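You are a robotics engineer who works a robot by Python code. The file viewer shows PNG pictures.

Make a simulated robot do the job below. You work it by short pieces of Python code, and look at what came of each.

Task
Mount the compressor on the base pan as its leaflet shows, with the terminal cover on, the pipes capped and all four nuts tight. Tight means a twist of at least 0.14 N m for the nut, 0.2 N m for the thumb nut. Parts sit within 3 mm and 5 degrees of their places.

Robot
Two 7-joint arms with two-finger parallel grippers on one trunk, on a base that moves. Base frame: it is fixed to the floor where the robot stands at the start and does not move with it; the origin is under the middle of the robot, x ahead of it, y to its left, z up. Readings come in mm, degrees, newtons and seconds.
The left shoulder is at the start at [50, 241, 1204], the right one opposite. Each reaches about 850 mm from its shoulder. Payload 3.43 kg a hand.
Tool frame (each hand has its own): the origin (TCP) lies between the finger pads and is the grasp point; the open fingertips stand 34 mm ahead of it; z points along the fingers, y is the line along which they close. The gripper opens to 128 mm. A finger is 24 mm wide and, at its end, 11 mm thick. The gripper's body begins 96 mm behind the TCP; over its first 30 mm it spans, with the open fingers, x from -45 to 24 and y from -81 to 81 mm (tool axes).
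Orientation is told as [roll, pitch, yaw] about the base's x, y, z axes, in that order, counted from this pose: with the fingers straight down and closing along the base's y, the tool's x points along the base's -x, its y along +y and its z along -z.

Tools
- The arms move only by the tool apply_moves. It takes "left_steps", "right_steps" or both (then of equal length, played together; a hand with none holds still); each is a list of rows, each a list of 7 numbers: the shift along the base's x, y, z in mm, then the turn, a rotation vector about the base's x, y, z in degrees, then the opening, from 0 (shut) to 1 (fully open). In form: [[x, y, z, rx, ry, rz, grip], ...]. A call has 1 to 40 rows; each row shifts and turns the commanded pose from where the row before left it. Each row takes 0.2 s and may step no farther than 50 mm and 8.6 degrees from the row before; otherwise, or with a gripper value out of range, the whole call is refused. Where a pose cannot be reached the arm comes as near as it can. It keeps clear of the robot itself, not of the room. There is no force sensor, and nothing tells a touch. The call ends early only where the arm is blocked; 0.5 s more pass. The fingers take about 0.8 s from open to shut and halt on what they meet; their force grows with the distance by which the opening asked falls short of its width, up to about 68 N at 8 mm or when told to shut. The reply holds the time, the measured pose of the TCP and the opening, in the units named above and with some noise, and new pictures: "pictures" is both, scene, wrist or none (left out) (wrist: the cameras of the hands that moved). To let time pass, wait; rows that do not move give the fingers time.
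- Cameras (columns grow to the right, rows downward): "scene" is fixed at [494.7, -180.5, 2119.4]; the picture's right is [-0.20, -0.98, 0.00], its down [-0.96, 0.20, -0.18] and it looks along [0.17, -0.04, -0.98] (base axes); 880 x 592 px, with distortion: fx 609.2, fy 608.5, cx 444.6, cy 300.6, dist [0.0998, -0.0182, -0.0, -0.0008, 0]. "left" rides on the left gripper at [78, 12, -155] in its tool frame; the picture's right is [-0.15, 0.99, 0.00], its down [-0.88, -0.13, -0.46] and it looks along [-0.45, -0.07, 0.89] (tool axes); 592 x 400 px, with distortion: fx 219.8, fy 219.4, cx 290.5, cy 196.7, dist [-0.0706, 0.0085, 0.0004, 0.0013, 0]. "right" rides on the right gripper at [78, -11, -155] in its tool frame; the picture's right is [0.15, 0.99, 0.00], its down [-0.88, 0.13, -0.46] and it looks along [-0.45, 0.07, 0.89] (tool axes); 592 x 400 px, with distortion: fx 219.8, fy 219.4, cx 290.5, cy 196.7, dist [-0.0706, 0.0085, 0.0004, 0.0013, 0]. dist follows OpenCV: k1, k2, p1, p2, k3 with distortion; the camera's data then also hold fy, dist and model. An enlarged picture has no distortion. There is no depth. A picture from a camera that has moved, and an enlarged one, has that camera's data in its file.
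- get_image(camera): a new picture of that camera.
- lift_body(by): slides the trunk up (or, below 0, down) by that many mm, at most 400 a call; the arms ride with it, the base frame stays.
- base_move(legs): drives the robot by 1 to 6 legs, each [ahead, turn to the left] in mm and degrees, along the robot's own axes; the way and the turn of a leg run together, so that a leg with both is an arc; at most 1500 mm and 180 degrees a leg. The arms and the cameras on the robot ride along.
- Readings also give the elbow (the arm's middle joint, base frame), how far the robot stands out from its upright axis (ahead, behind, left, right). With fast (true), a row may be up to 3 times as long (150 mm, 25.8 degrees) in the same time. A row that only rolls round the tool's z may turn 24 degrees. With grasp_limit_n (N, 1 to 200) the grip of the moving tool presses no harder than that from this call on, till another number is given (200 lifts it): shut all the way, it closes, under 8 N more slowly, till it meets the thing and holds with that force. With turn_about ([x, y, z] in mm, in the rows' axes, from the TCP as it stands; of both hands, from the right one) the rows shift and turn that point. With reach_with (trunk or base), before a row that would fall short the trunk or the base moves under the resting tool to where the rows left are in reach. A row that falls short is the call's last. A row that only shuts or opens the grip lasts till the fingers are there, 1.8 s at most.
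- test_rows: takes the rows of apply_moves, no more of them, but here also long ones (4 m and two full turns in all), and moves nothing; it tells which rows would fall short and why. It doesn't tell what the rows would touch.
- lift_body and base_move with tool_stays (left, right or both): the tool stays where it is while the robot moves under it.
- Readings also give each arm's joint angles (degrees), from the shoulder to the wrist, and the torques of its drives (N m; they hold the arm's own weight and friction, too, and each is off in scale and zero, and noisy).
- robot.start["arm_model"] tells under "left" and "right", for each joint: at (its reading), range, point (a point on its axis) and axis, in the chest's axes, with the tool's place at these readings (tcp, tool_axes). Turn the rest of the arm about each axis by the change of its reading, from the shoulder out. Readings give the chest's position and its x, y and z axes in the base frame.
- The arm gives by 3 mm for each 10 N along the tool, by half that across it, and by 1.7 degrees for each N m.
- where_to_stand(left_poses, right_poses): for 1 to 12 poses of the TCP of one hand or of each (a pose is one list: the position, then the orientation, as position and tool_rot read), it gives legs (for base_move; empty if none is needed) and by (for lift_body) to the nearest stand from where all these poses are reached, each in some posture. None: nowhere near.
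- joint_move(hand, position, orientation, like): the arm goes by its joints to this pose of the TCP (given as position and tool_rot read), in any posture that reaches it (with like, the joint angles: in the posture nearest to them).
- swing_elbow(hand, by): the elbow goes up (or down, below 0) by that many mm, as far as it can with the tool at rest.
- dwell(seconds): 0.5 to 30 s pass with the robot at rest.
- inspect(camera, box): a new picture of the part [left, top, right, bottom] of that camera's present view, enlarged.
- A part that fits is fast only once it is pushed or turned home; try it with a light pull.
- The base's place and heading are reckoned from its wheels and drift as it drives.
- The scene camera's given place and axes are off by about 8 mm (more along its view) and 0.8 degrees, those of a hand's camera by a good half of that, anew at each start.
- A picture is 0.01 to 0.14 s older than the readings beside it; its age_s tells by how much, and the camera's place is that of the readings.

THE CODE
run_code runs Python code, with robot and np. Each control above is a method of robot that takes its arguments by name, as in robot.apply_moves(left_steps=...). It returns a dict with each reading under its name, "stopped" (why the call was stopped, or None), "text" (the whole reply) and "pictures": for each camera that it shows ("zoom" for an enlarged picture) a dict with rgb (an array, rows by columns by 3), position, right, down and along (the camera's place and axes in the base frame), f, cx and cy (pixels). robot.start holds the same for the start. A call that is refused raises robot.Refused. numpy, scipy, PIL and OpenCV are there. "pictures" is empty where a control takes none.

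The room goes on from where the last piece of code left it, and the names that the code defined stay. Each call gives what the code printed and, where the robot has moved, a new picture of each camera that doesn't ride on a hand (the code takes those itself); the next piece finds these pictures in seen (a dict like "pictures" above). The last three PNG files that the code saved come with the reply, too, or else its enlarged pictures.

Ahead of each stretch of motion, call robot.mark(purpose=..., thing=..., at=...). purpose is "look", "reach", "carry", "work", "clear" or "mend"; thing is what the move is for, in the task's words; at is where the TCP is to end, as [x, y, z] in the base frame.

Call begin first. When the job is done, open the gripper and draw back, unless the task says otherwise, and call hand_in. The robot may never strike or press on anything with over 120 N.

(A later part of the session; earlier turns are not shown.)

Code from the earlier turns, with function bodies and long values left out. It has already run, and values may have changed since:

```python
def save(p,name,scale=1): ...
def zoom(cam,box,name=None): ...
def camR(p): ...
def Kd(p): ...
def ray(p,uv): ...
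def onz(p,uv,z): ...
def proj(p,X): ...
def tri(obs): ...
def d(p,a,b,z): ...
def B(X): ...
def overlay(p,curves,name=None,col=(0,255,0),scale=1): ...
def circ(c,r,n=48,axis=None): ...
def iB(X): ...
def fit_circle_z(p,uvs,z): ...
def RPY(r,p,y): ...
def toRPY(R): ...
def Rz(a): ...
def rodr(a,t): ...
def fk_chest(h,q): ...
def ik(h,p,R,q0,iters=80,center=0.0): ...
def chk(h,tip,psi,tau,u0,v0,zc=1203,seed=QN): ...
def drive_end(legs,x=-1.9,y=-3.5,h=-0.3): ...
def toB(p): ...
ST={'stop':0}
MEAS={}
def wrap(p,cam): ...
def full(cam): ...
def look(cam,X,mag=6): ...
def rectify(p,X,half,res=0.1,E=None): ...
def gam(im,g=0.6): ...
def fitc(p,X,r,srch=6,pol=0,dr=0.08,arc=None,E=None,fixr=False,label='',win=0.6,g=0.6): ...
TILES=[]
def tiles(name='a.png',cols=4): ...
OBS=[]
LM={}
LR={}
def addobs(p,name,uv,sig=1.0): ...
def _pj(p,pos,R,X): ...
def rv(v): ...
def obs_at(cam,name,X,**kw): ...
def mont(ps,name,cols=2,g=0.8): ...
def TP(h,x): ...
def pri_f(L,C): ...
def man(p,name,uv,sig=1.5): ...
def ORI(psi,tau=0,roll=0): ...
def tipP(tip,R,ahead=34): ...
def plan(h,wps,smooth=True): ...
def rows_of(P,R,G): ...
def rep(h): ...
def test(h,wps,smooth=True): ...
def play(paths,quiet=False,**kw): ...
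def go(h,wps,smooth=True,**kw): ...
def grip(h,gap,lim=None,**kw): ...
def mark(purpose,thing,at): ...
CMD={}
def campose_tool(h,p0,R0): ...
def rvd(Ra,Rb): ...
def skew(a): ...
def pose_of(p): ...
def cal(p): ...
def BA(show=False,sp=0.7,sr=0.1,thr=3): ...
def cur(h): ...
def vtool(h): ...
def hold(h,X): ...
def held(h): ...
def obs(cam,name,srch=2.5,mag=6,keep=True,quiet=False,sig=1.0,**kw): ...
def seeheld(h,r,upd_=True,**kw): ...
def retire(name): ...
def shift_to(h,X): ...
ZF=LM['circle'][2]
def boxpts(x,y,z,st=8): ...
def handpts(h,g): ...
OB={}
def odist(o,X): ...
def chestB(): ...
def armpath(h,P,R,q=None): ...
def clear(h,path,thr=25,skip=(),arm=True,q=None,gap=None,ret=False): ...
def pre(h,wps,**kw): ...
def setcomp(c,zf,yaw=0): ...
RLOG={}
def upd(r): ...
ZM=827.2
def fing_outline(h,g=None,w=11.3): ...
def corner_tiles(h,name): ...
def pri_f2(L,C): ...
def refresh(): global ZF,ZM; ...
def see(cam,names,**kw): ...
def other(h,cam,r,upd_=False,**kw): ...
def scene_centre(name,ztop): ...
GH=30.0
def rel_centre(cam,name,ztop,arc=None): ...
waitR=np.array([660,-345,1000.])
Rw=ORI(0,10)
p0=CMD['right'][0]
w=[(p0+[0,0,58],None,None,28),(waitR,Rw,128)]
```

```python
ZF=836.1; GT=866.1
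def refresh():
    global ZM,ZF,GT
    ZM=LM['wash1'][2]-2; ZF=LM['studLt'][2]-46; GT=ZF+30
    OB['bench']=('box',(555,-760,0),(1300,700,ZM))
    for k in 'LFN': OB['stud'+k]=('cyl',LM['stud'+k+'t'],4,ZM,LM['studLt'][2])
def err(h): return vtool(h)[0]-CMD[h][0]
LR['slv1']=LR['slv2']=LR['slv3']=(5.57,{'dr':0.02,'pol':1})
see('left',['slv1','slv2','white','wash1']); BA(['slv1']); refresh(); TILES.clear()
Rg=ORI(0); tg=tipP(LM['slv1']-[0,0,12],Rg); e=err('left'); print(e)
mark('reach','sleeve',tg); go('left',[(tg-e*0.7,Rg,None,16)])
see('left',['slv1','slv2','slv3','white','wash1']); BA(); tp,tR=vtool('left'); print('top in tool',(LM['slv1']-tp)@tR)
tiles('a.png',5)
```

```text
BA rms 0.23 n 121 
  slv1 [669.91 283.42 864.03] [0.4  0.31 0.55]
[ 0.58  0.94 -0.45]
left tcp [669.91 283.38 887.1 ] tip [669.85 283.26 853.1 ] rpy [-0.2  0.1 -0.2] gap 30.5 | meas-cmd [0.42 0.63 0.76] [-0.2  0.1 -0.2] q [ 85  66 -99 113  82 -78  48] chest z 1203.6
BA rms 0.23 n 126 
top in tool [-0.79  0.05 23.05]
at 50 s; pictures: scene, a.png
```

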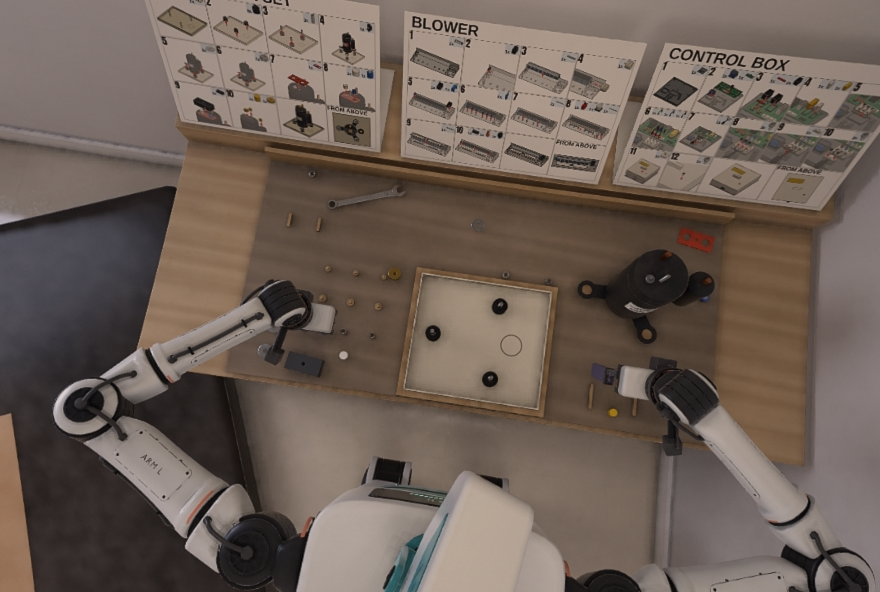

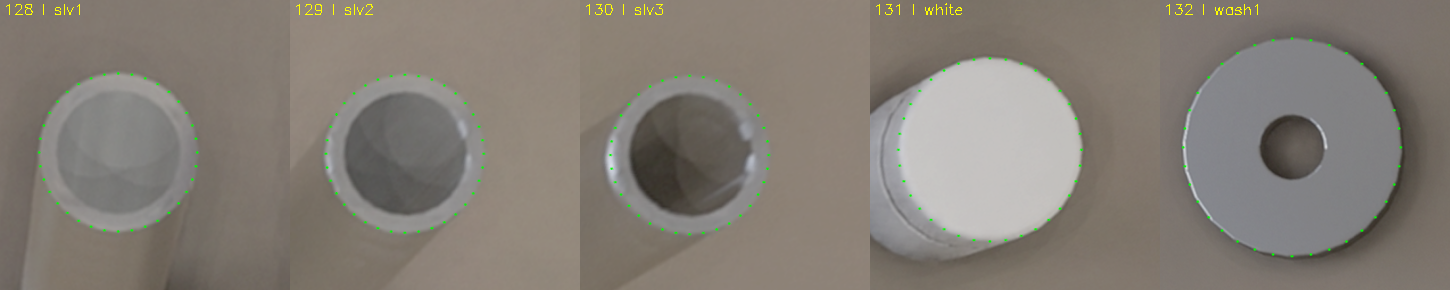

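```python
def regrip_pose(h,names):
    """after a grip in place: locate again and keep the part's height"""
    see(h,names); BA()
def pose_for(h,X,R):
    """command that brings the held point to X with the hand turned to R"""
    tp,tR=vtool(h); loc=(held(h)-tp)@tR; return np.array(X,float)-R@loc
grip('left',0,lim=15); see('left',['slv2','slv3','white','wash1']); BA(); TILES.clear()
hold('left',LM['slv1']); seeheld('left',4.3,dr=0.03,srch=1.5)
SL=32.0; S=LM['studFt']; Rp=ORI(-45); p0=CMD['left'][0]
a=pose_for('left',[S[0],S[1],S[2]+SL+5],Rp)
w=[([p0[0],p0[1],p0[2]+30],None,None,20),([p0[0]+10,p0[1]-30,a[2]+14],),(a+[0,0,12],Rp),(a,None,None,8)]
pre('left',w); mark('carry','sleeve onto the far stud',a-[0,0,37]); go('left',w)
see('left',['studFt','studLt','studNt','circle']); BA(); seeheld('left',4.3,dr=0.03,srch=1.5); print('to stud',LM['studFt']-held('left'))
tiles('a.png',6)
def cylover(p,top,L,r,axis=np.array([0,0,1.])):
    top=np.array(top,float); v=top-p['position']; s=np.cross(v,axis); s/=np.linalg.norm(s)
    return [circ(top,r,axis=axis),circ(top-axis*L,r,axis=axis),[top+r*s,top+r*s-axis*L],[top-r*s,top-r*s-axis*L]]
def crop(p,X,half,curves=(),scale=3,g=0.7):
    im=overlay(dict(p,rgb=gam(p['rgb'],g)),curves,scale=scale); c=np.round((proj(p,X)+.5)*scale).astype(int); hh=half*scale
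    im=np.pad(im,((hh,hh),(hh,hh),(0,0))); c=np.clip(c,0,[im.shape[1]-2*hh,im.shape[0]-2*hh]); return im[c[1]:c[1]+2*hh,c[0]:c[0]+2*hh]
X=held('left'); pr=look('right',X-[0,0,SL],6); pl=look('left',X-[0,0,16],6)
mont([crop(pr,X-[0,0,SL],64,cylover(pr,X,SL,5.55)+[circ(LM['studFt'],2.95)],4),crop(pl,X-[0,0,16],128,cylover(pl,X,SL,5.55)+[circ(LM['studFt'],2.95)],2)],'b.png',g=1)
```

```text
left tcp [669.86 283.25 887.1 ] tip [669.8  283.14 853.1 ] rpy [-0.2  0.1 -0.2] gap 10.4 | meas-cmd [0.36 0.5  0.76] [-0.2  0.1 -0.2] q [ 85  66 -99 113  82 -78  48] chest z 1203.6
BA rms 0.23 n 130 
held [669.91 283.48 863.89] slip [ 0.03 -0.34  0.  ] r 4.40 sd 0.03 n 72
near: fing-bench 20.7@0 of 15
  ik err 0.0 margin 18 end q [ 89  -5 -93  58  91 -87  18]
15 rows: every row is in reach
left tcp [774.82 -88.84 943.2 ] tip [774.78 -88.88 909.2 ] rpy [ -0.1   0.  -45.1] gap 10.4 | meas-cmd [-1.56 -0.25  1.18] [-0.07  0.07 -0.1 ] q [ 88  -5 -92  58  89 -87  18] chest z 1205.5
137 left studFt d [ 0.7  -0.96] r 5.89 sd 0.03 n 28 REJECTED
studLt out of view
BA rms 0.23 n 132 
held [776.92 -90.09 918.68] slip [ 0.57 -0.61  0.  ] r 4.77 sd 0.12 n 66
to stud [ -0.02   0.82 -36.7 ]
at 55 s; pictures: scene, a.png, b.png
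```

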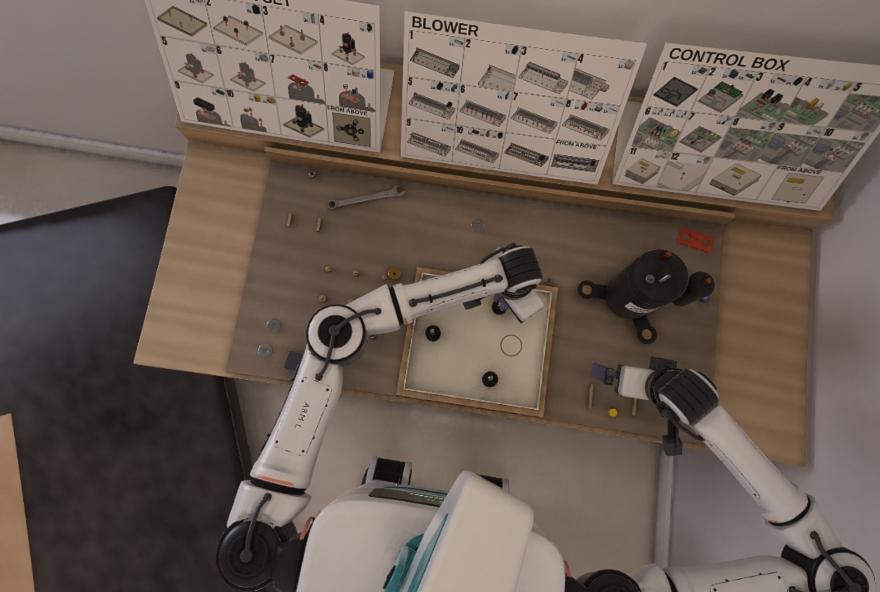

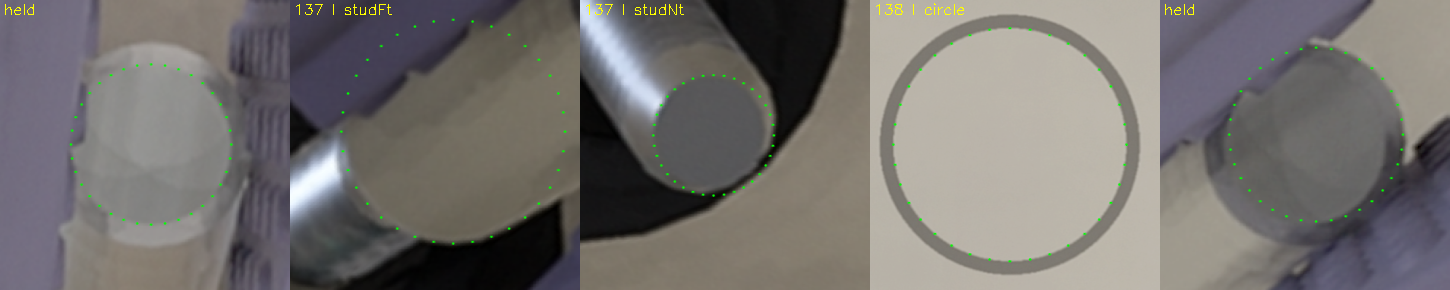

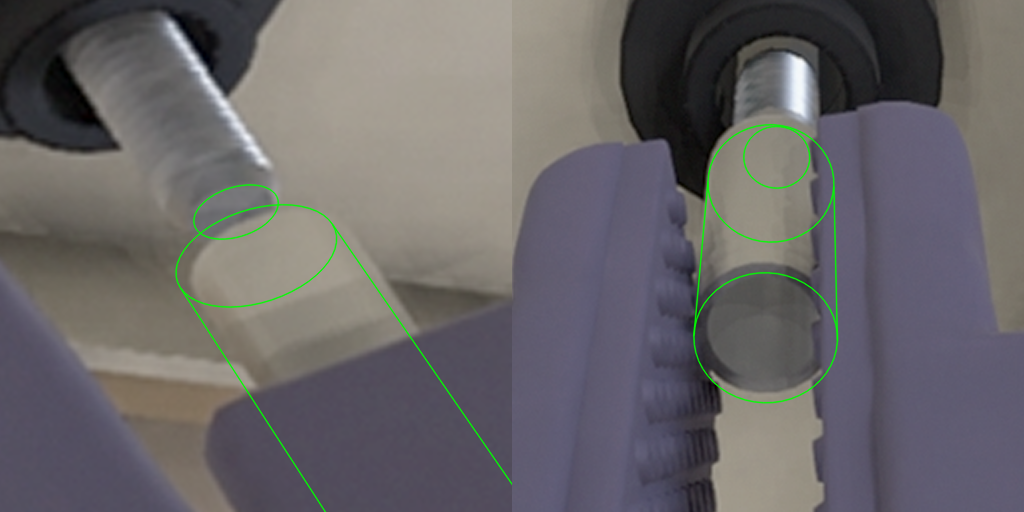

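```python
OBS[137]['on']=False
hold('left',held('left')-[0.57,-0.61,0]); BA(); S=LM['studFt']; print(S-held('left'))
a=shift_to('left',[S[0],S[1],S[2]+SL+1]); b=shift_to('left',[S[0],S[1],GT+SL-4])
go('left',[(a,None,None,4),(b,None,None,6)])
see('left',['circle']); see('left',['studNt'],win=0.25); BA(); print('err',err('left'),'to stud',LM['studFt']-held('left'))
TILES.clear()
def sleeve_views(X,name='b.png'):
    pr=look('right',X-[0,0,SL-6],6); pl=look('left',X-[0,0,16],6)
    mont([crop(pr,X-[0,0,SL-6],85,cylover(pr,X,SL,5.55)[:1]+cylover(pr,X,SL,5.55)[2:],3),crop(pl,X-[0,0,16],128,cylover(pl,X,SL,5.55)[:1],2)],name,g=1)
sleeve_views(held('left'))
```

```text
BA rms 0.22 n 131 
[  0.49   0.48 -36.19]
left tcp [775.26 -88.57 917.6 ] tip [775.26 -88.65 883.6 ] rpy [ -0.1  -0.1 -45. ] gap 10.4 | meas-cmd [-1.61 -0.46 -0.36] [-0.14  0.   -0.  ] q [ 87  -5 -95  58  89 -84  18] chest z 1202.9
BA rms 0.22 n 133 
err [0.08 0.17 1.01] to stud [ -0.65  -0.45 -13.88]
at 56 s; pictures: scene, b.png
```

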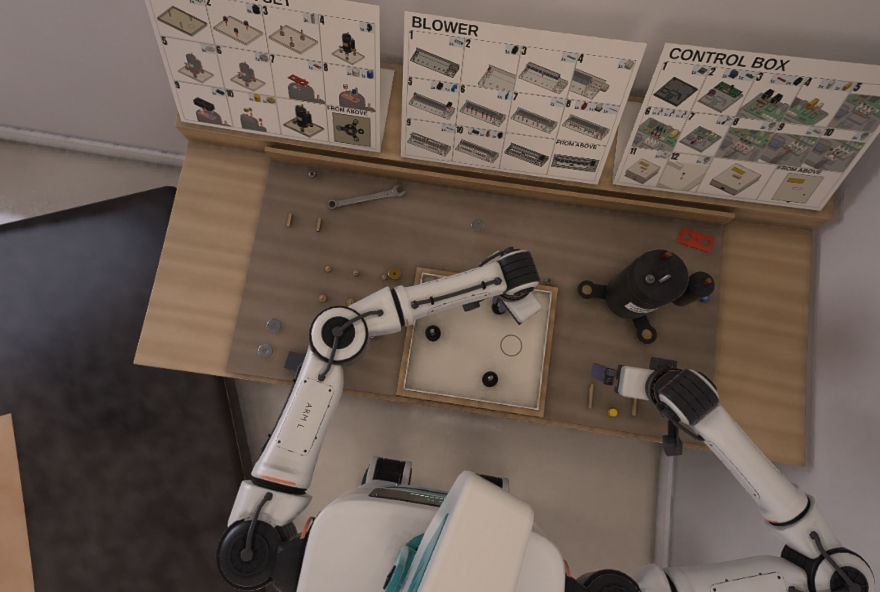

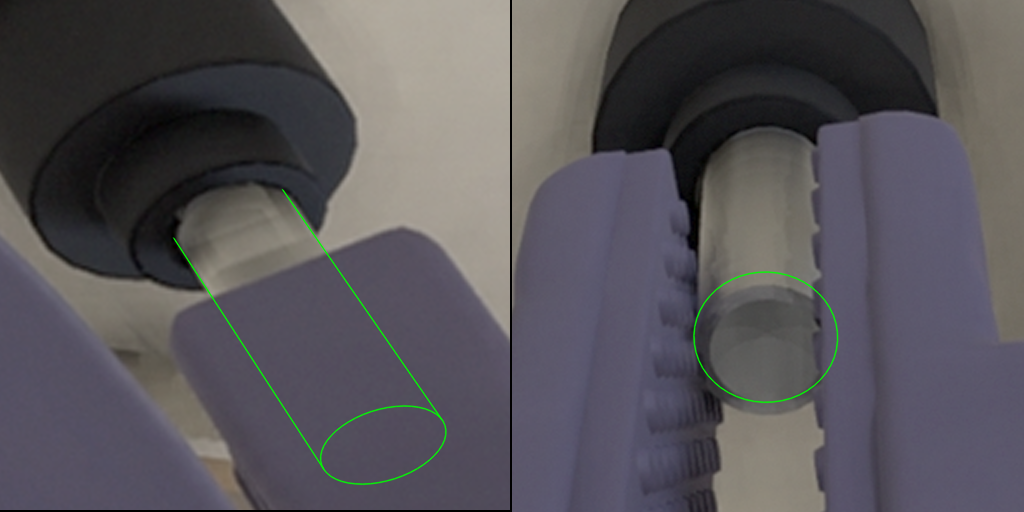

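```python
G=np.array([777.35,-89.62,GT]); pr=look('right',G,6); pl=look('left',G,6); ps=look('scene',G,10)
mont([crop(pr,G,48,[],5,0.45),crop(pl,G,80,[],3,0.45),crop(ps,G,80,[],3,0.45)],'a.png',3,g=1)
print(RLOG[ST['stop']]['left_joint torques'],RLOG[ST['stop']-1]['left_joint torques'])
```

```text
[10.83, -0.29, 6.77, 0.49, 0.02, -0.16, 0.08] [10.82, 0.1, 6.77, 0.52, -0.11, -0.04, 0.11]
at 56 s; pictures: a.png
```

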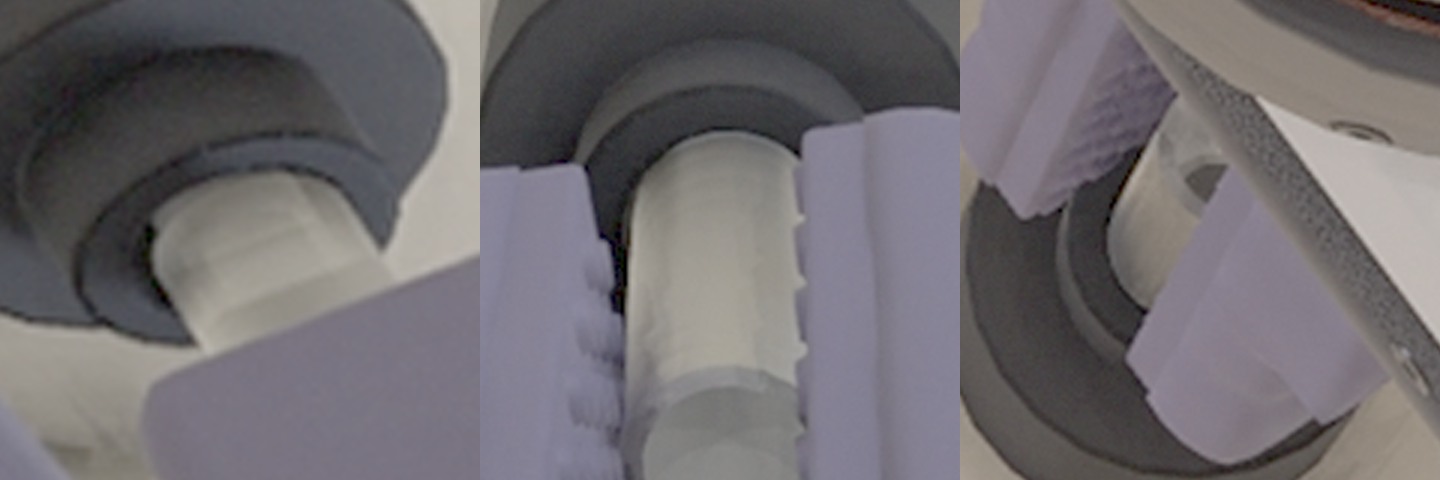

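```python
def tq(h,n=2): return [np.array(RLOG[s][h+'_joint torques']) for s in sorted(RLOG)[-n:]]
go('left',[(CMD['left'][0]+[-0.5,-0.3,-16],None,None,8)]); print(tq('left'))
Rg=ORI(0); hov=tipP(LM['slv2']+[0,0,14],Rg)
mark('clear','sleeve on the far stud',CMD['left'][0]+[0,0,40]); grip('left',28)
p0=CMD['left'][0]
G=np.array([*LM['studFt'][:2],GT]); pl=look('left',G,6); mont([crop(pl,G,100,[circ(G+[0,0,2],5.55)],3,0.6)],'a.png',g=1)
```

```text
left tcp [776.02 -88.61 902.3 ] tip [776.02 -88.7  868.3 ] rpy [ -0.1  -0.1 -45. ] gap 10.4 | meas-cmd [-0.35 -0.2   0.34] [-0.14  0.   -0.  ] q [ 85  -5 -95  57  88 -83  18] chest z 1203.0
[array([10.83, -0.29,  6.77,  0.49,  0.02, -0.16,  0.08]), array([10.71, -0.84,  6.48, -0.32, -0.12, -0.16,  0.01])]
left tcp [775.98 -88.52 902.2 ] tip [775.98 -88.6  868.2 ] rpy [ -0.1  -0.1 -45. ] gap 28.3 | meas-cmd [-0.38 -0.11  0.24] [-0.14  0.   -0.  ] q [ 85  -5 -95  57  88 -83  18] chest z 1203.0
at 58 s; pictures: scene, a.png
```

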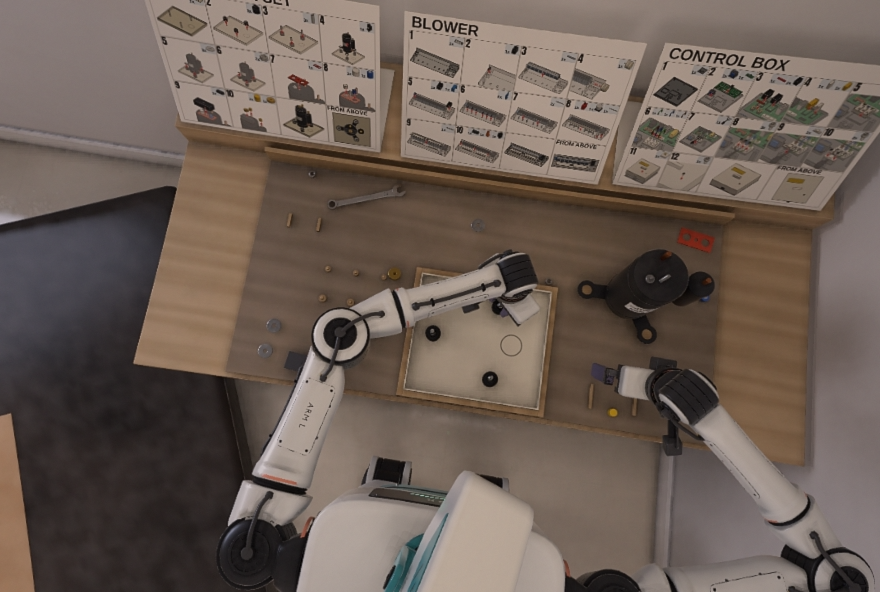

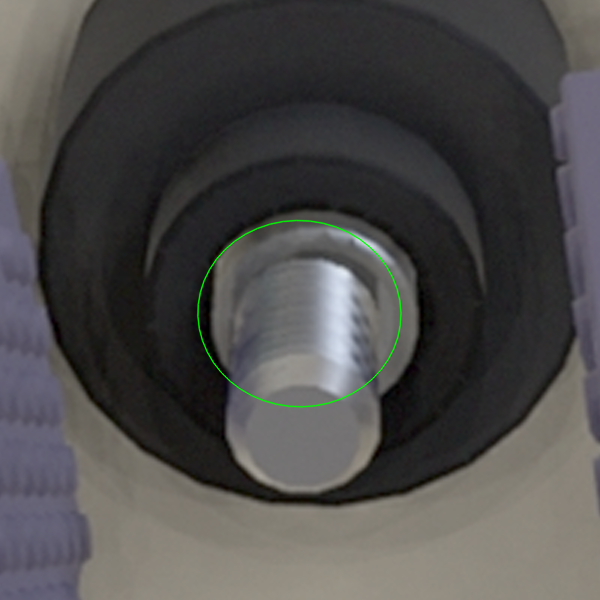

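```python
def fetch_sleeve(name,others):
    Rg=ORI(0); p0=CMD['left'][0]; hov=tipP(LM[name]+[0,0,12],Rg); tg=tipP(LM[name]-[0,0,12],Rg)
    w=[([p0[0],p0[1],938],None,None,28),([hov[0],hov[1],936],Rg),(hov,None,None,20)]
    clear('left',plan('left',w)); mark('reach','sleeve',tg); go('left',w)
    see('left',[name]+others); BA(); e=err('left'); tg=tipP(LM[name]-[0,0,12],Rg)
    go('left',[(tg-e,None,None,12)])
    grip('left',0,lim=15); see('left',others); BA(); TILES.clear()
    hold('left',LM[name]); seeheld('left',4.35,dr=0.02,srch=1.2,win=0.3); tp,tR=vtool('left'); print('top in tool',(held('left')-tp)@tR)
def carry_sleeve(stud,psi,what):
    S=LM[stud]; Rp=ORI(psi); p0=CMD['left'][0]; a=pose_for('left',[S[0],S[1],S[2]+SL+5],Rp)
    w=[([p0[0],p0[1],p0[2]+30],None,None,20),([p0[0],p0[1]-20,a[2]+14],),(a+[0,0,12],Rp),(a,None,None,8)]
    pre('left',w); mark('carry','sleeve onto the '+what,a-[0,0,37]); go('left',w)
def sleeve_views2(stud,name='b.png'):
    X=held('left'); pr=look('right',X-[0,0,SL],6); pl=look('left',X-[0,0,16],6); S=LM[stud]
    mont([crop(pr,X-[0,0,SL],64,cylover(pr,X,SL,5.55)[1:]+cylover(pr,S-[0,0,3],12,4)[2:],4),crop(pl,X-[0,0,16],128,cylover(pl,X,SL,5.55)[:2]+cylover(pl,S-[0,0,3],12,4)[2:],2)],name,g=1)
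fetch_sleeve('slv2',['slv3','white','wash1','wash2'])
carry_sleeve('studNt',-84,'near stud')
see('left',['studFt','studLt','circle']); BA(); print('to stud',LM['studNt']-held('left')); tiles('a.png'); sleeve_views2('studNt')
```

```text
near: fing-studF 9.7@0, fing-gF 9.9@0, fing-studL 23.1@6 of 13
  ik err 0.0 margin 17 end q [ 87  57 -97 116  84 -82  59]
left tcp [670.87 223.14 911.3 ] tip [670.87 223.14 877.3 ] rpy [0. 0. 0.] gap 28.3 | meas-cmd [-0.03 -0.64  1.54] [0. 0. 0.] q [ 86  57 -96 116  84 -83  59] chest z 1203.3
BA rms 0.22 n 138 
left tcp [671.6  224.37 885.8 ] tip [671.6  224.37 851.8 ] rpy [0. 0. 0.] gap 28.3 | meas-cmd [0.38 0.22 1.96] [0. 0. 0.] q [ 84  57 -99 114  81 -79  58] chest z 1206.0
left tcp [671.58 223.83 885.9 ] tip [671.58 223.77 851.9 ] rpy [-0.1  0.  -0.1] gap 10.0 | meas-cmd [ 0.36 -0.32  2.06] [-0.1  0.  -0.1] q [ 84  57 -99 114  81 -79  58] chest z 1206.0
BA rms 0.22 n 142 
held [671.4  224.77 863.75] slip [0.54 0.89 0.  ] r 4.36 sd 0.02 n 83
top in tool [-0.34 -0.18 21.07]
near: fing-bench 18.2@0, fing-studN 23.9@17 of 17
  ik err 0.0 margin 25 end q [ 89   2 -94  97  88 -86  10]
17 rows: every row is in reach
left tcp [625.08 -91.99 940.9 ] tip [624.98 -92.18 906.9 ] rpy [ -0.2  -0.3 -84. ] gap 10.0 | meas-cmd [ 0.66 -0.94  0.93] [-0.32  0.17 -0.  ] q [ 89   2 -94  96  89 -86  10] chest z 1201.6
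151 left studLt d [1.07 0.03] r 3.22 sd 0.05 n 50 REJECTED
BA rms 0.22 n 144 
to stud [ -1.28   0.16 -37.34]
at 69 s; pictures: scene, a.png, b.png
```

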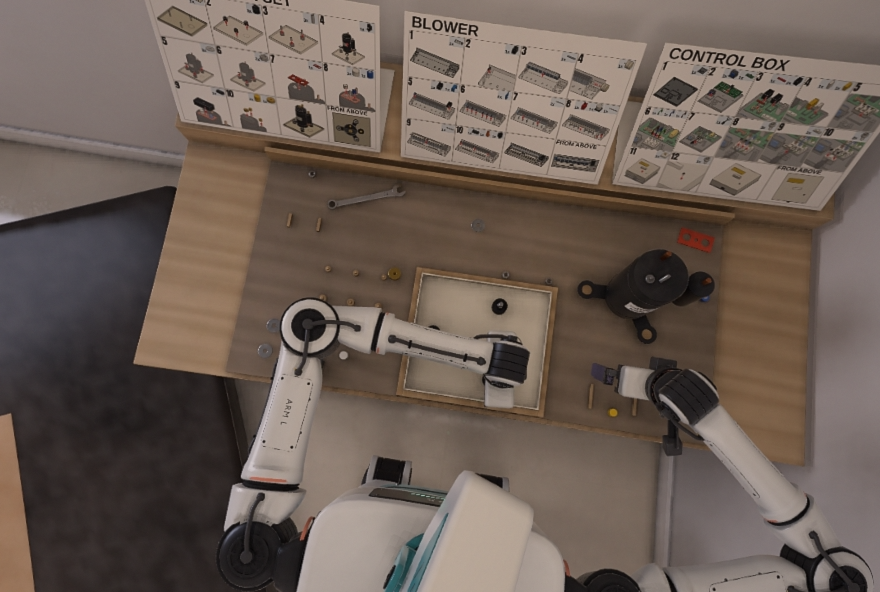

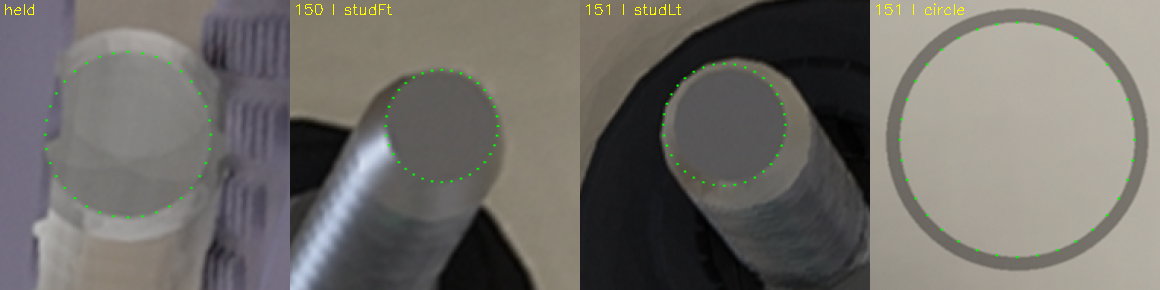

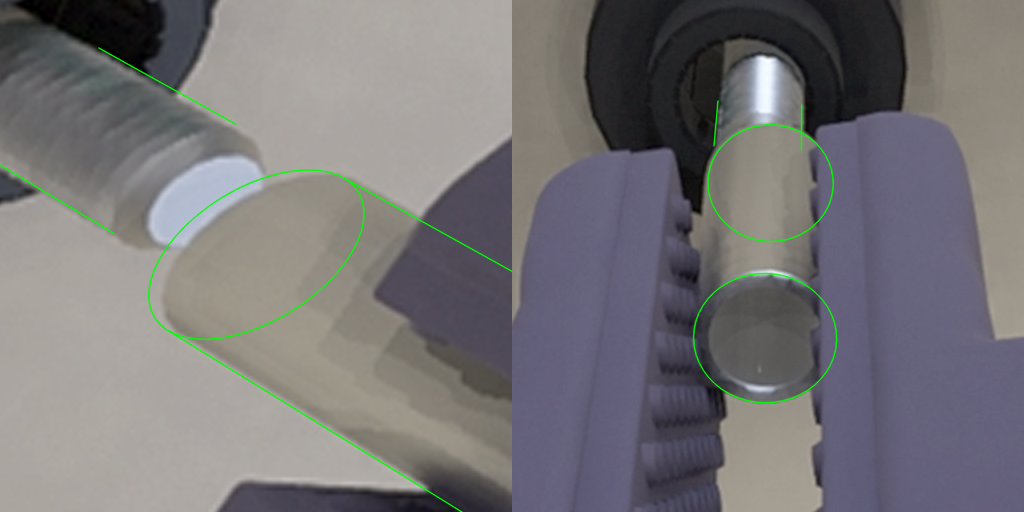

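```python
S=LM['studNt']; a=shift_to('left',[S[0]+0.1,S[1],S[2]+SL+1]); b=shift_to('left',[S[0]+0.1,S[1],GT+SL-3])
go('left',[(a,None,None,3),(b,None,None,6)]); print(tq('left'))
see('left',['circle','studFt']); BA(); print('err',err('left'),'to stud',LM['studNt']-held('left')); TILES.clear()
def ins_views(stud,name='a.png'):
    G=np.array([*LM[stud][:2],GT]); X=held('left'); pr=look('right',G,6); pl=look('left',G+[0,0,12],6)
    mont([crop(pr,G,80,[],3,0.45),crop(pl,G+[0,0,12],120,[circ(X,5.55)],2,0.5)],name,3,g=1)
ins_views('studNt')
```

```text
left tcp [623.82 -90.85 918.4 ] tip [623.78 -91.1  884.4 ] rpy [ -0.1  -0.4 -84. ] gap 10.0 | meas-cmd [0.58 0.04 2.55] [-0.41  0.06 -0.  ] q [ 87   2 -96  96  87 -84  10] chest z 1201.7
[array([ 8.45,  0.29,  8.4 ,  0.23, -0.04, -0.09, -0.01]), array([ 7.49, -0.97,  6.51, -0.05, -0.27,  0.21, -0.07])]
BA rms 0.23 n 146 
err [ 1.02 -0.62  2.14] to stud [  0.35   0.5  -14.94]
at 70 s; pictures: scene, a.png
```

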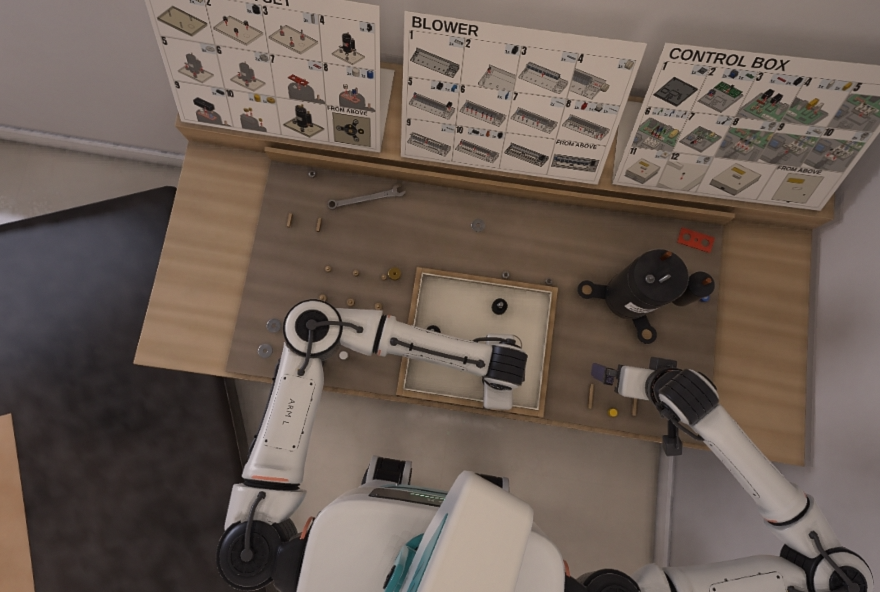

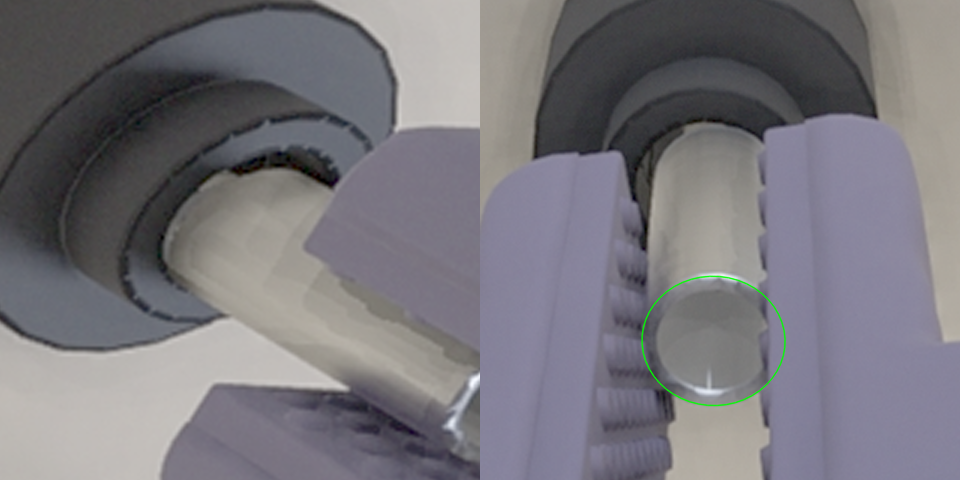

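```python
S=LM['studNt']; tp,tR=vtool('left'); e=err('left')
end=np.array([S[0],S[1],ZF+10+34])
mark('mend','grommet under the sleeve on the near stud',end)
go('left',[(CMD['left'][0]+[0,0,2],None,42,2)],smooth=False)
go('left',[(CMD['left'][0]-[0,0,CMD['left'][0][2]+0.6-end[2]],None,42,14)])
see('left',['circle','studFt']); see('left',['studLt'],win=0.25); BA(); tp,tR=vtool('left'); print('stud axis in tool',(np.array([S[0],S[1],ZF+15])-tp)@tR)
X=np.array([S[0],S[1],GT+SL]); p=look('left',X,6); f=fitc(p,X,5.57,srch=1.5,dr=0.02,label='sleeve top'); print(f['C']-X,f['r'],f['sd'])
G=np.array([S[0],S[1],GT]); tiles('a.png'); p=look('left',G,6); mont([overlay(dict(p,rgb=gam(p['rgb'],0.6)),[circ(G-[0,0,8],16),circ(X,5.55)]+fing_outline('left',MEAS['left'][2]+2.6),scale=1.5)],'b.png',g=1)
```

```text
left tcp [623.83 -91.17 918.2 ] tip [623.75 -91.06 884.2 ] rpy [ -0.1   0.2 -84. ] gap 42.0 | meas-cmd [ 0.59 -0.28  0.35] [0.19 0.12 0.  ] q [ 87   2 -96  96  87 -84  10] chest z 1201.6
left tcp [624.6  -91.84 880.4 ] tip [624.53 -91.73 846.4 ] rpy [ -0.1   0.2 -84. ] gap 42.0 | meas-cmd [ 1.37 -0.95  0.94] [0.19 0.12 0.  ] q [ 84   2 -99  94  83 -82  10] chest z 1201.6
studLt out of view
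BA rms 0.23 n 148 
stud axis in tool [-0.62 -0.68 28.62]
[-0.25  0.11  0.  ] 5.506967166437945 0.03623105679788978
at 72 s; pictures: scene, a.png, b.png
```

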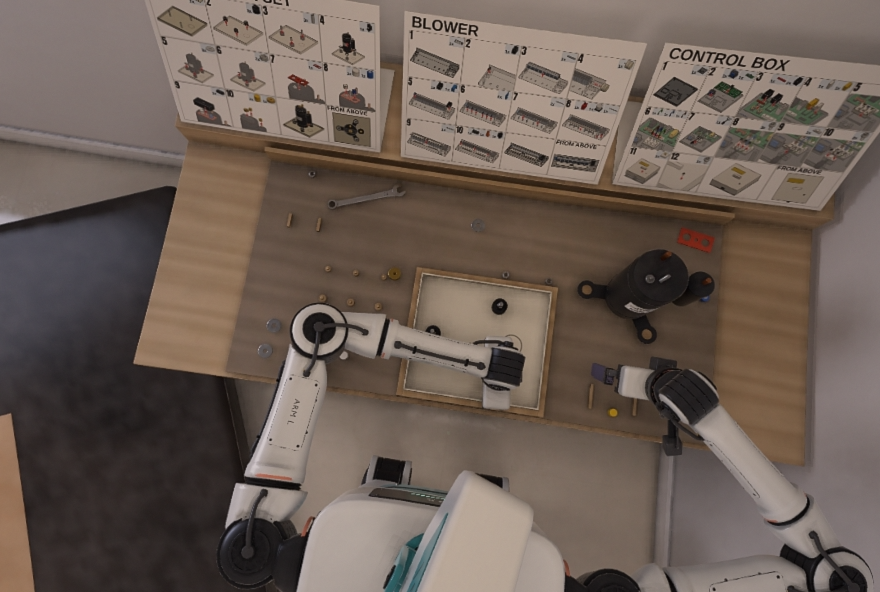

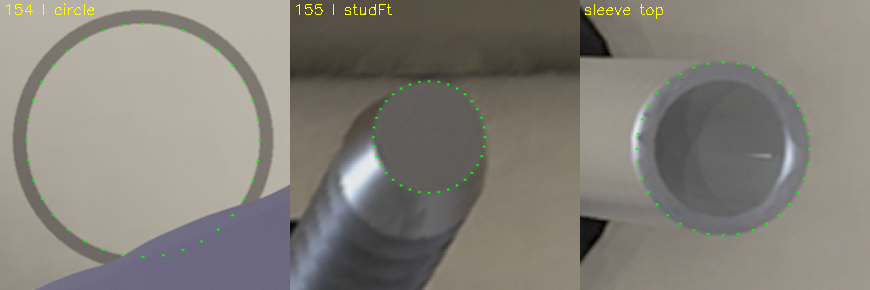

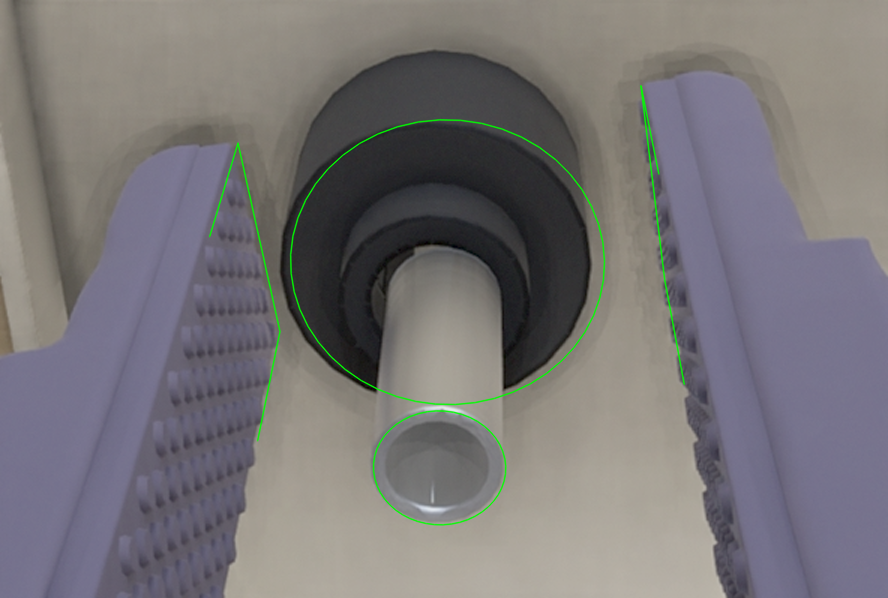

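```python
grip('left',0,lim=9)
G=np.array([S[0],S[1],GT]); p=look('left',G,6); mont([overlay(dict(p,rgb=gam(p['rgb'],0.6)),[],scale=1.2)],'b.png',g=1)
```

```text
left tcp [624.32 -91.95 880.6 ] tip [624.25 -91.83 846.6 ] rpy [ -0.1   0.2 -84. ] gap 31.1 | meas-cmd [ 1.09 -1.06  1.14] [0.19 0.12 0.  ] q [ 84   2 -99  94  83 -82  10] chest z 1201.6
at 75 s; pictures: scene, b.png
```

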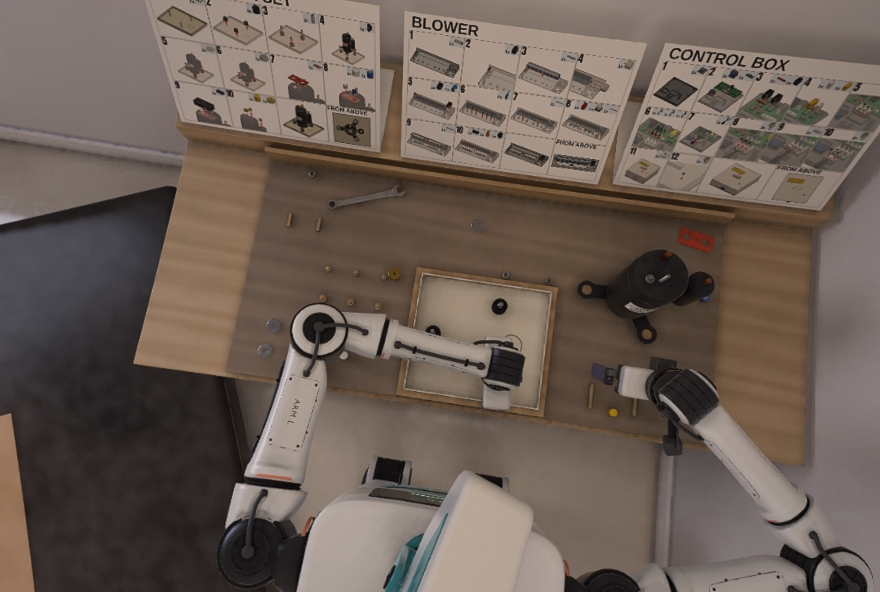

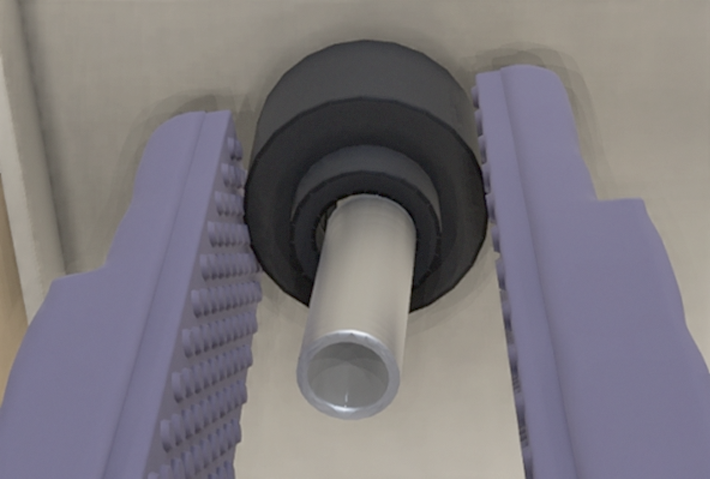

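```python
see('left',['circle','studFt']); BA(); TILES.clear(); S=LM['studNt']; G=np.array([S[0],S[1],GT])
p=look('left',G,6); pr=look('right',G,6)
for q,n in ((p,'l'),(pr,'r')):
    f=fitc(q,G,9,srch=1.5,dr=0.02,g=0.4,label=n+' boss',win=0.3); print(n,'boss',f['C']-G,f['r'],f['sd'])
    X=G+[0,0,SL]; f=fitc(q,X,5.55,srch=1.9,dr=0.02,label=n+' top',win=0.3); print(n,'sleeve top',f['C']-X,f['r'],f['sd'])
tiles('a.png')
mont([crop(pr,G,60,[],4,0.45),crop(p,G,80,[],3,0.4)],'b.png',3,g=1)
```

```text
BA rms 0.23 n 150 
l boss [0.32 0.41 0.  ] 9.031097156107712 0.10139685339182052
l sleeve top [-1.1  -0.35  0.  ] 5.511826407053515 0.05186968913856958
r boss [-0.23 -0.73  0.  ] 8.872422855604155 0.029404076273135047
r sleeve top [-1.96 -1.87  0.  ] 5.363789327943815 0.08610956134906246
at 75 s; pictures: a.png, b.png
```

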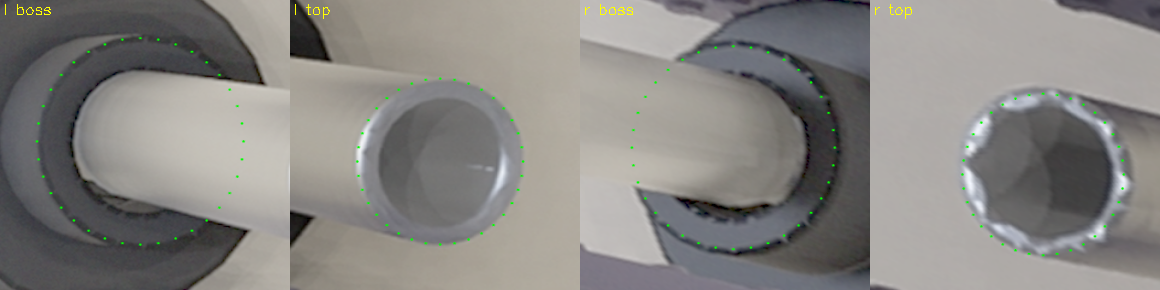

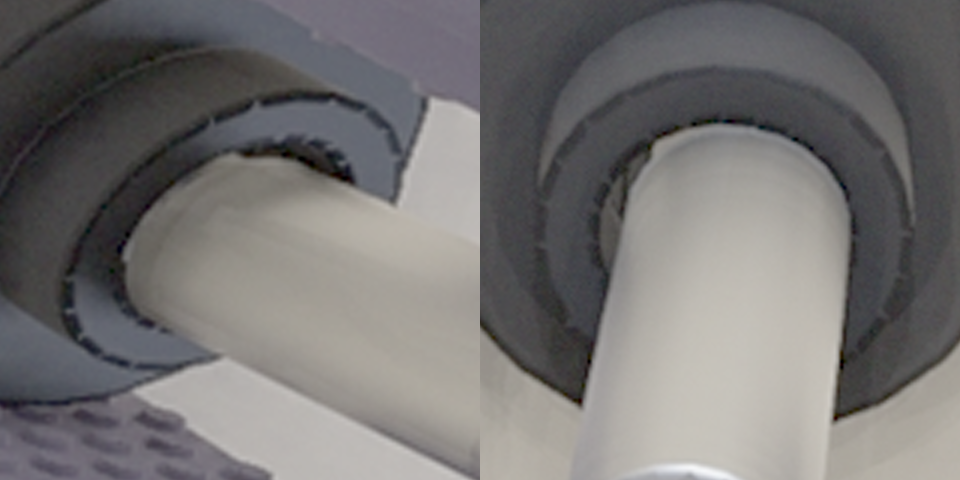

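```python
go('left',[(CMD['left'][0]+[0.9,0,0],None,None,1)])
p=look('left',G,6); mont([crop(p,G+[0,0,10],120,[],2,0.5)],'b.png',g=1)
```

```text
left tcp [624.32 -91.95 880.6 ] tip [624.25 -91.83 846.6 ] rpy [ -0.1   0.2 -84. ] gap 31.2 | meas-cmd [ 0.19 -1.06  1.14] [0.19 0.12 0.  ] q [ 84   2 -99  94  83 -82  10] chest z 1201.6
at 75 s; pictures: scene, b.png
```

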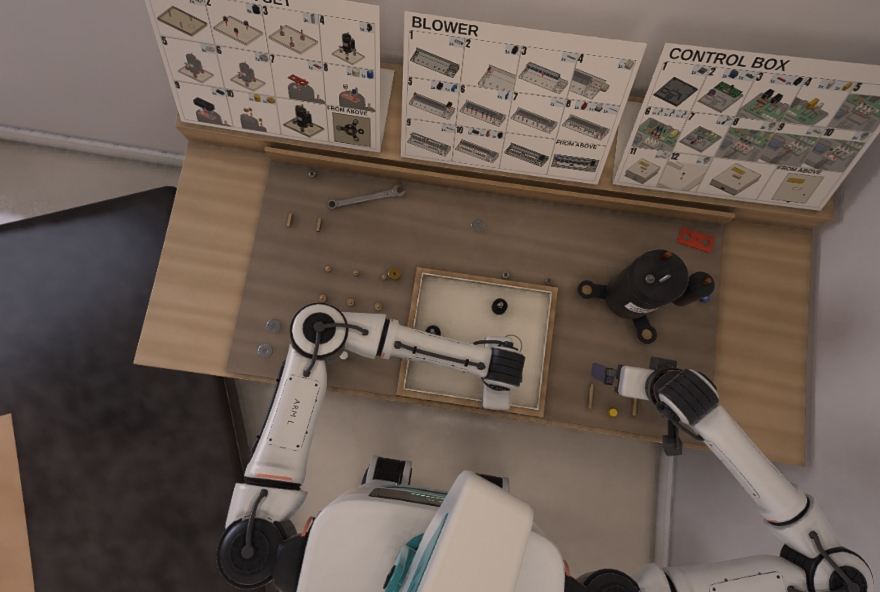

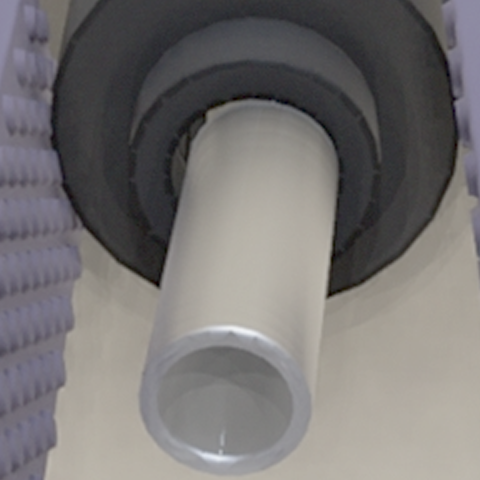

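```python
go('left',[(CMD['left'][0]+[1.2,0,0],None,None,2)])
see('left',['circle','studFt']); BA(); TILES.clear()
p=look('left',G,6); f=fitc(p,G,9,srch=1.9,dr=0.02,g=0.4,label=' boss',win=0.3); print('boss',f['C']-G,f['r'],f['sd']); TILES.clear()
mont([crop(p,G+[0,0,10],120,[],2,0.5)],'b.png',g=1)
```

```text
left tcp [625.78 -92.16 880.4 ] tip [625.65 -92.05 846.4 ] rpy [ -0.2   0.2 -84. ] gap 31.2 | meas-cmd [ 0.45 -1.27  0.94] [0.18 0.22 0.  ] q [ 84   2 -99  94  83 -82  10] chest z 1201.6
BA rms 0.23 n 152 
boss [-1.97 -1.19  0.  ] 8.742708369829122 0.11064504404891523
at 75 s; pictures: scene, b.png
```

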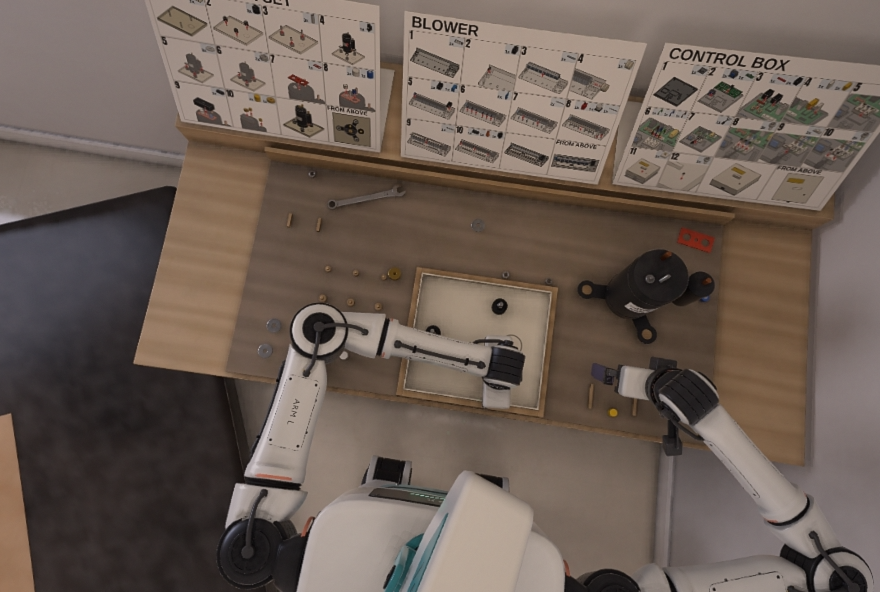

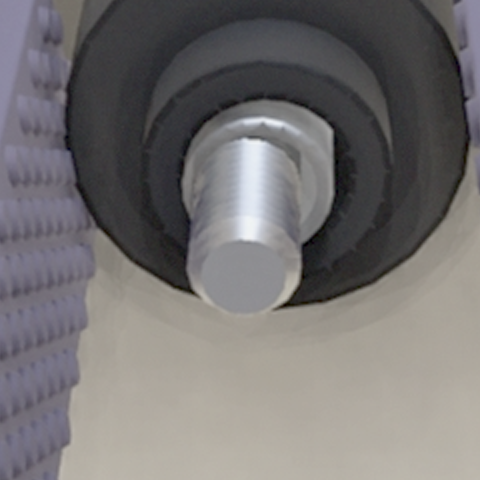

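```python
go('left',[(CMD['left'][0]+[-1.7,0,0],None,None,2)])
grip('left',42)
S=LM['studLt']; Rp=ORI(-30); p0=CMD['left'][0]; end=np.array([S[0],S[1],ZF+12+34])
w=[([p0[0],p0[1],934],None,None,28),([S[0],S[1],934],Rp),(end+[0,0,8],None,None,20)]
pre('left',w); mark('mend','grommet on the left stud',end); go('left',w)
see('left',['studNt','slv3','circle']); see('left',['studLt'],win=0.25); BA(); tp,tR=vtool('left'); print('stud axis in tool',(np.array([S[0],S[1],ZF+20])-tp)@tR,err('left'))
scene_centre('studNt',GT); tiles('a.png')
```

```text
left tcp [623.84 -91.8  879.6 ] tip [623.77 -91.69 845.6 ] rpy [ -0.1   0.2 -84. ] gap 31.2 | meas-cmd [ 0.21 -0.91  0.14] [0.19 0.12 0.  ] q [ 84   2 -99  94  83 -82  10] chest z 1201.6
left tcp [623.69 -91.96 879.6 ] tip [623.62 -91.85 845.6 ] rpy [ -0.1   0.2 -84. ] gap 42.2 | meas-cmd [ 0.06 -1.08  0.14] [0.19 0.12 0.  ] q [ 84   2 -99  94  83 -82  10] chest z 1201.6
near: fing-gN 4.4@0, fing-gL 4.6@13, fing-rimL 6.5@13, fing-rimN 9.6@0, fing-bench 13.8@0, fing-studL 16.2@10, fing-studN 16.4@0 of 13
  ik err 0.0 margin 25 end q [ 85  24 -97  99  84 -82  46]
13 rows: every row is in reach
left tcp [698.62  41.41 892.5 ] tip [698.67  41.38 858.5 ] rpy [  0.   -0.1 -30.1] gap 42.2 | meas-cmd [-0.34 -0.4   2.44] [-0.05 -0.09 -0.1 ] q [ 85  24 -97  99  84 -82  46] chest z 1201.2
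BA rms 0.22 n 156 
stud axis in tool [-0.55 -0.09 36.03] [-0.45  0.27  2.03]
scene: boss [ -0.51  -0.15 -15.5 ] r 8.90 sd 0.04 hole [ -0.53  -0.13 -15.5 ] r 6.20 sd 0.07 stud [-0.01 -0.03  0.  ] r 2.96 sd 0.01
at 80 s; pictures: scene, a.png
```

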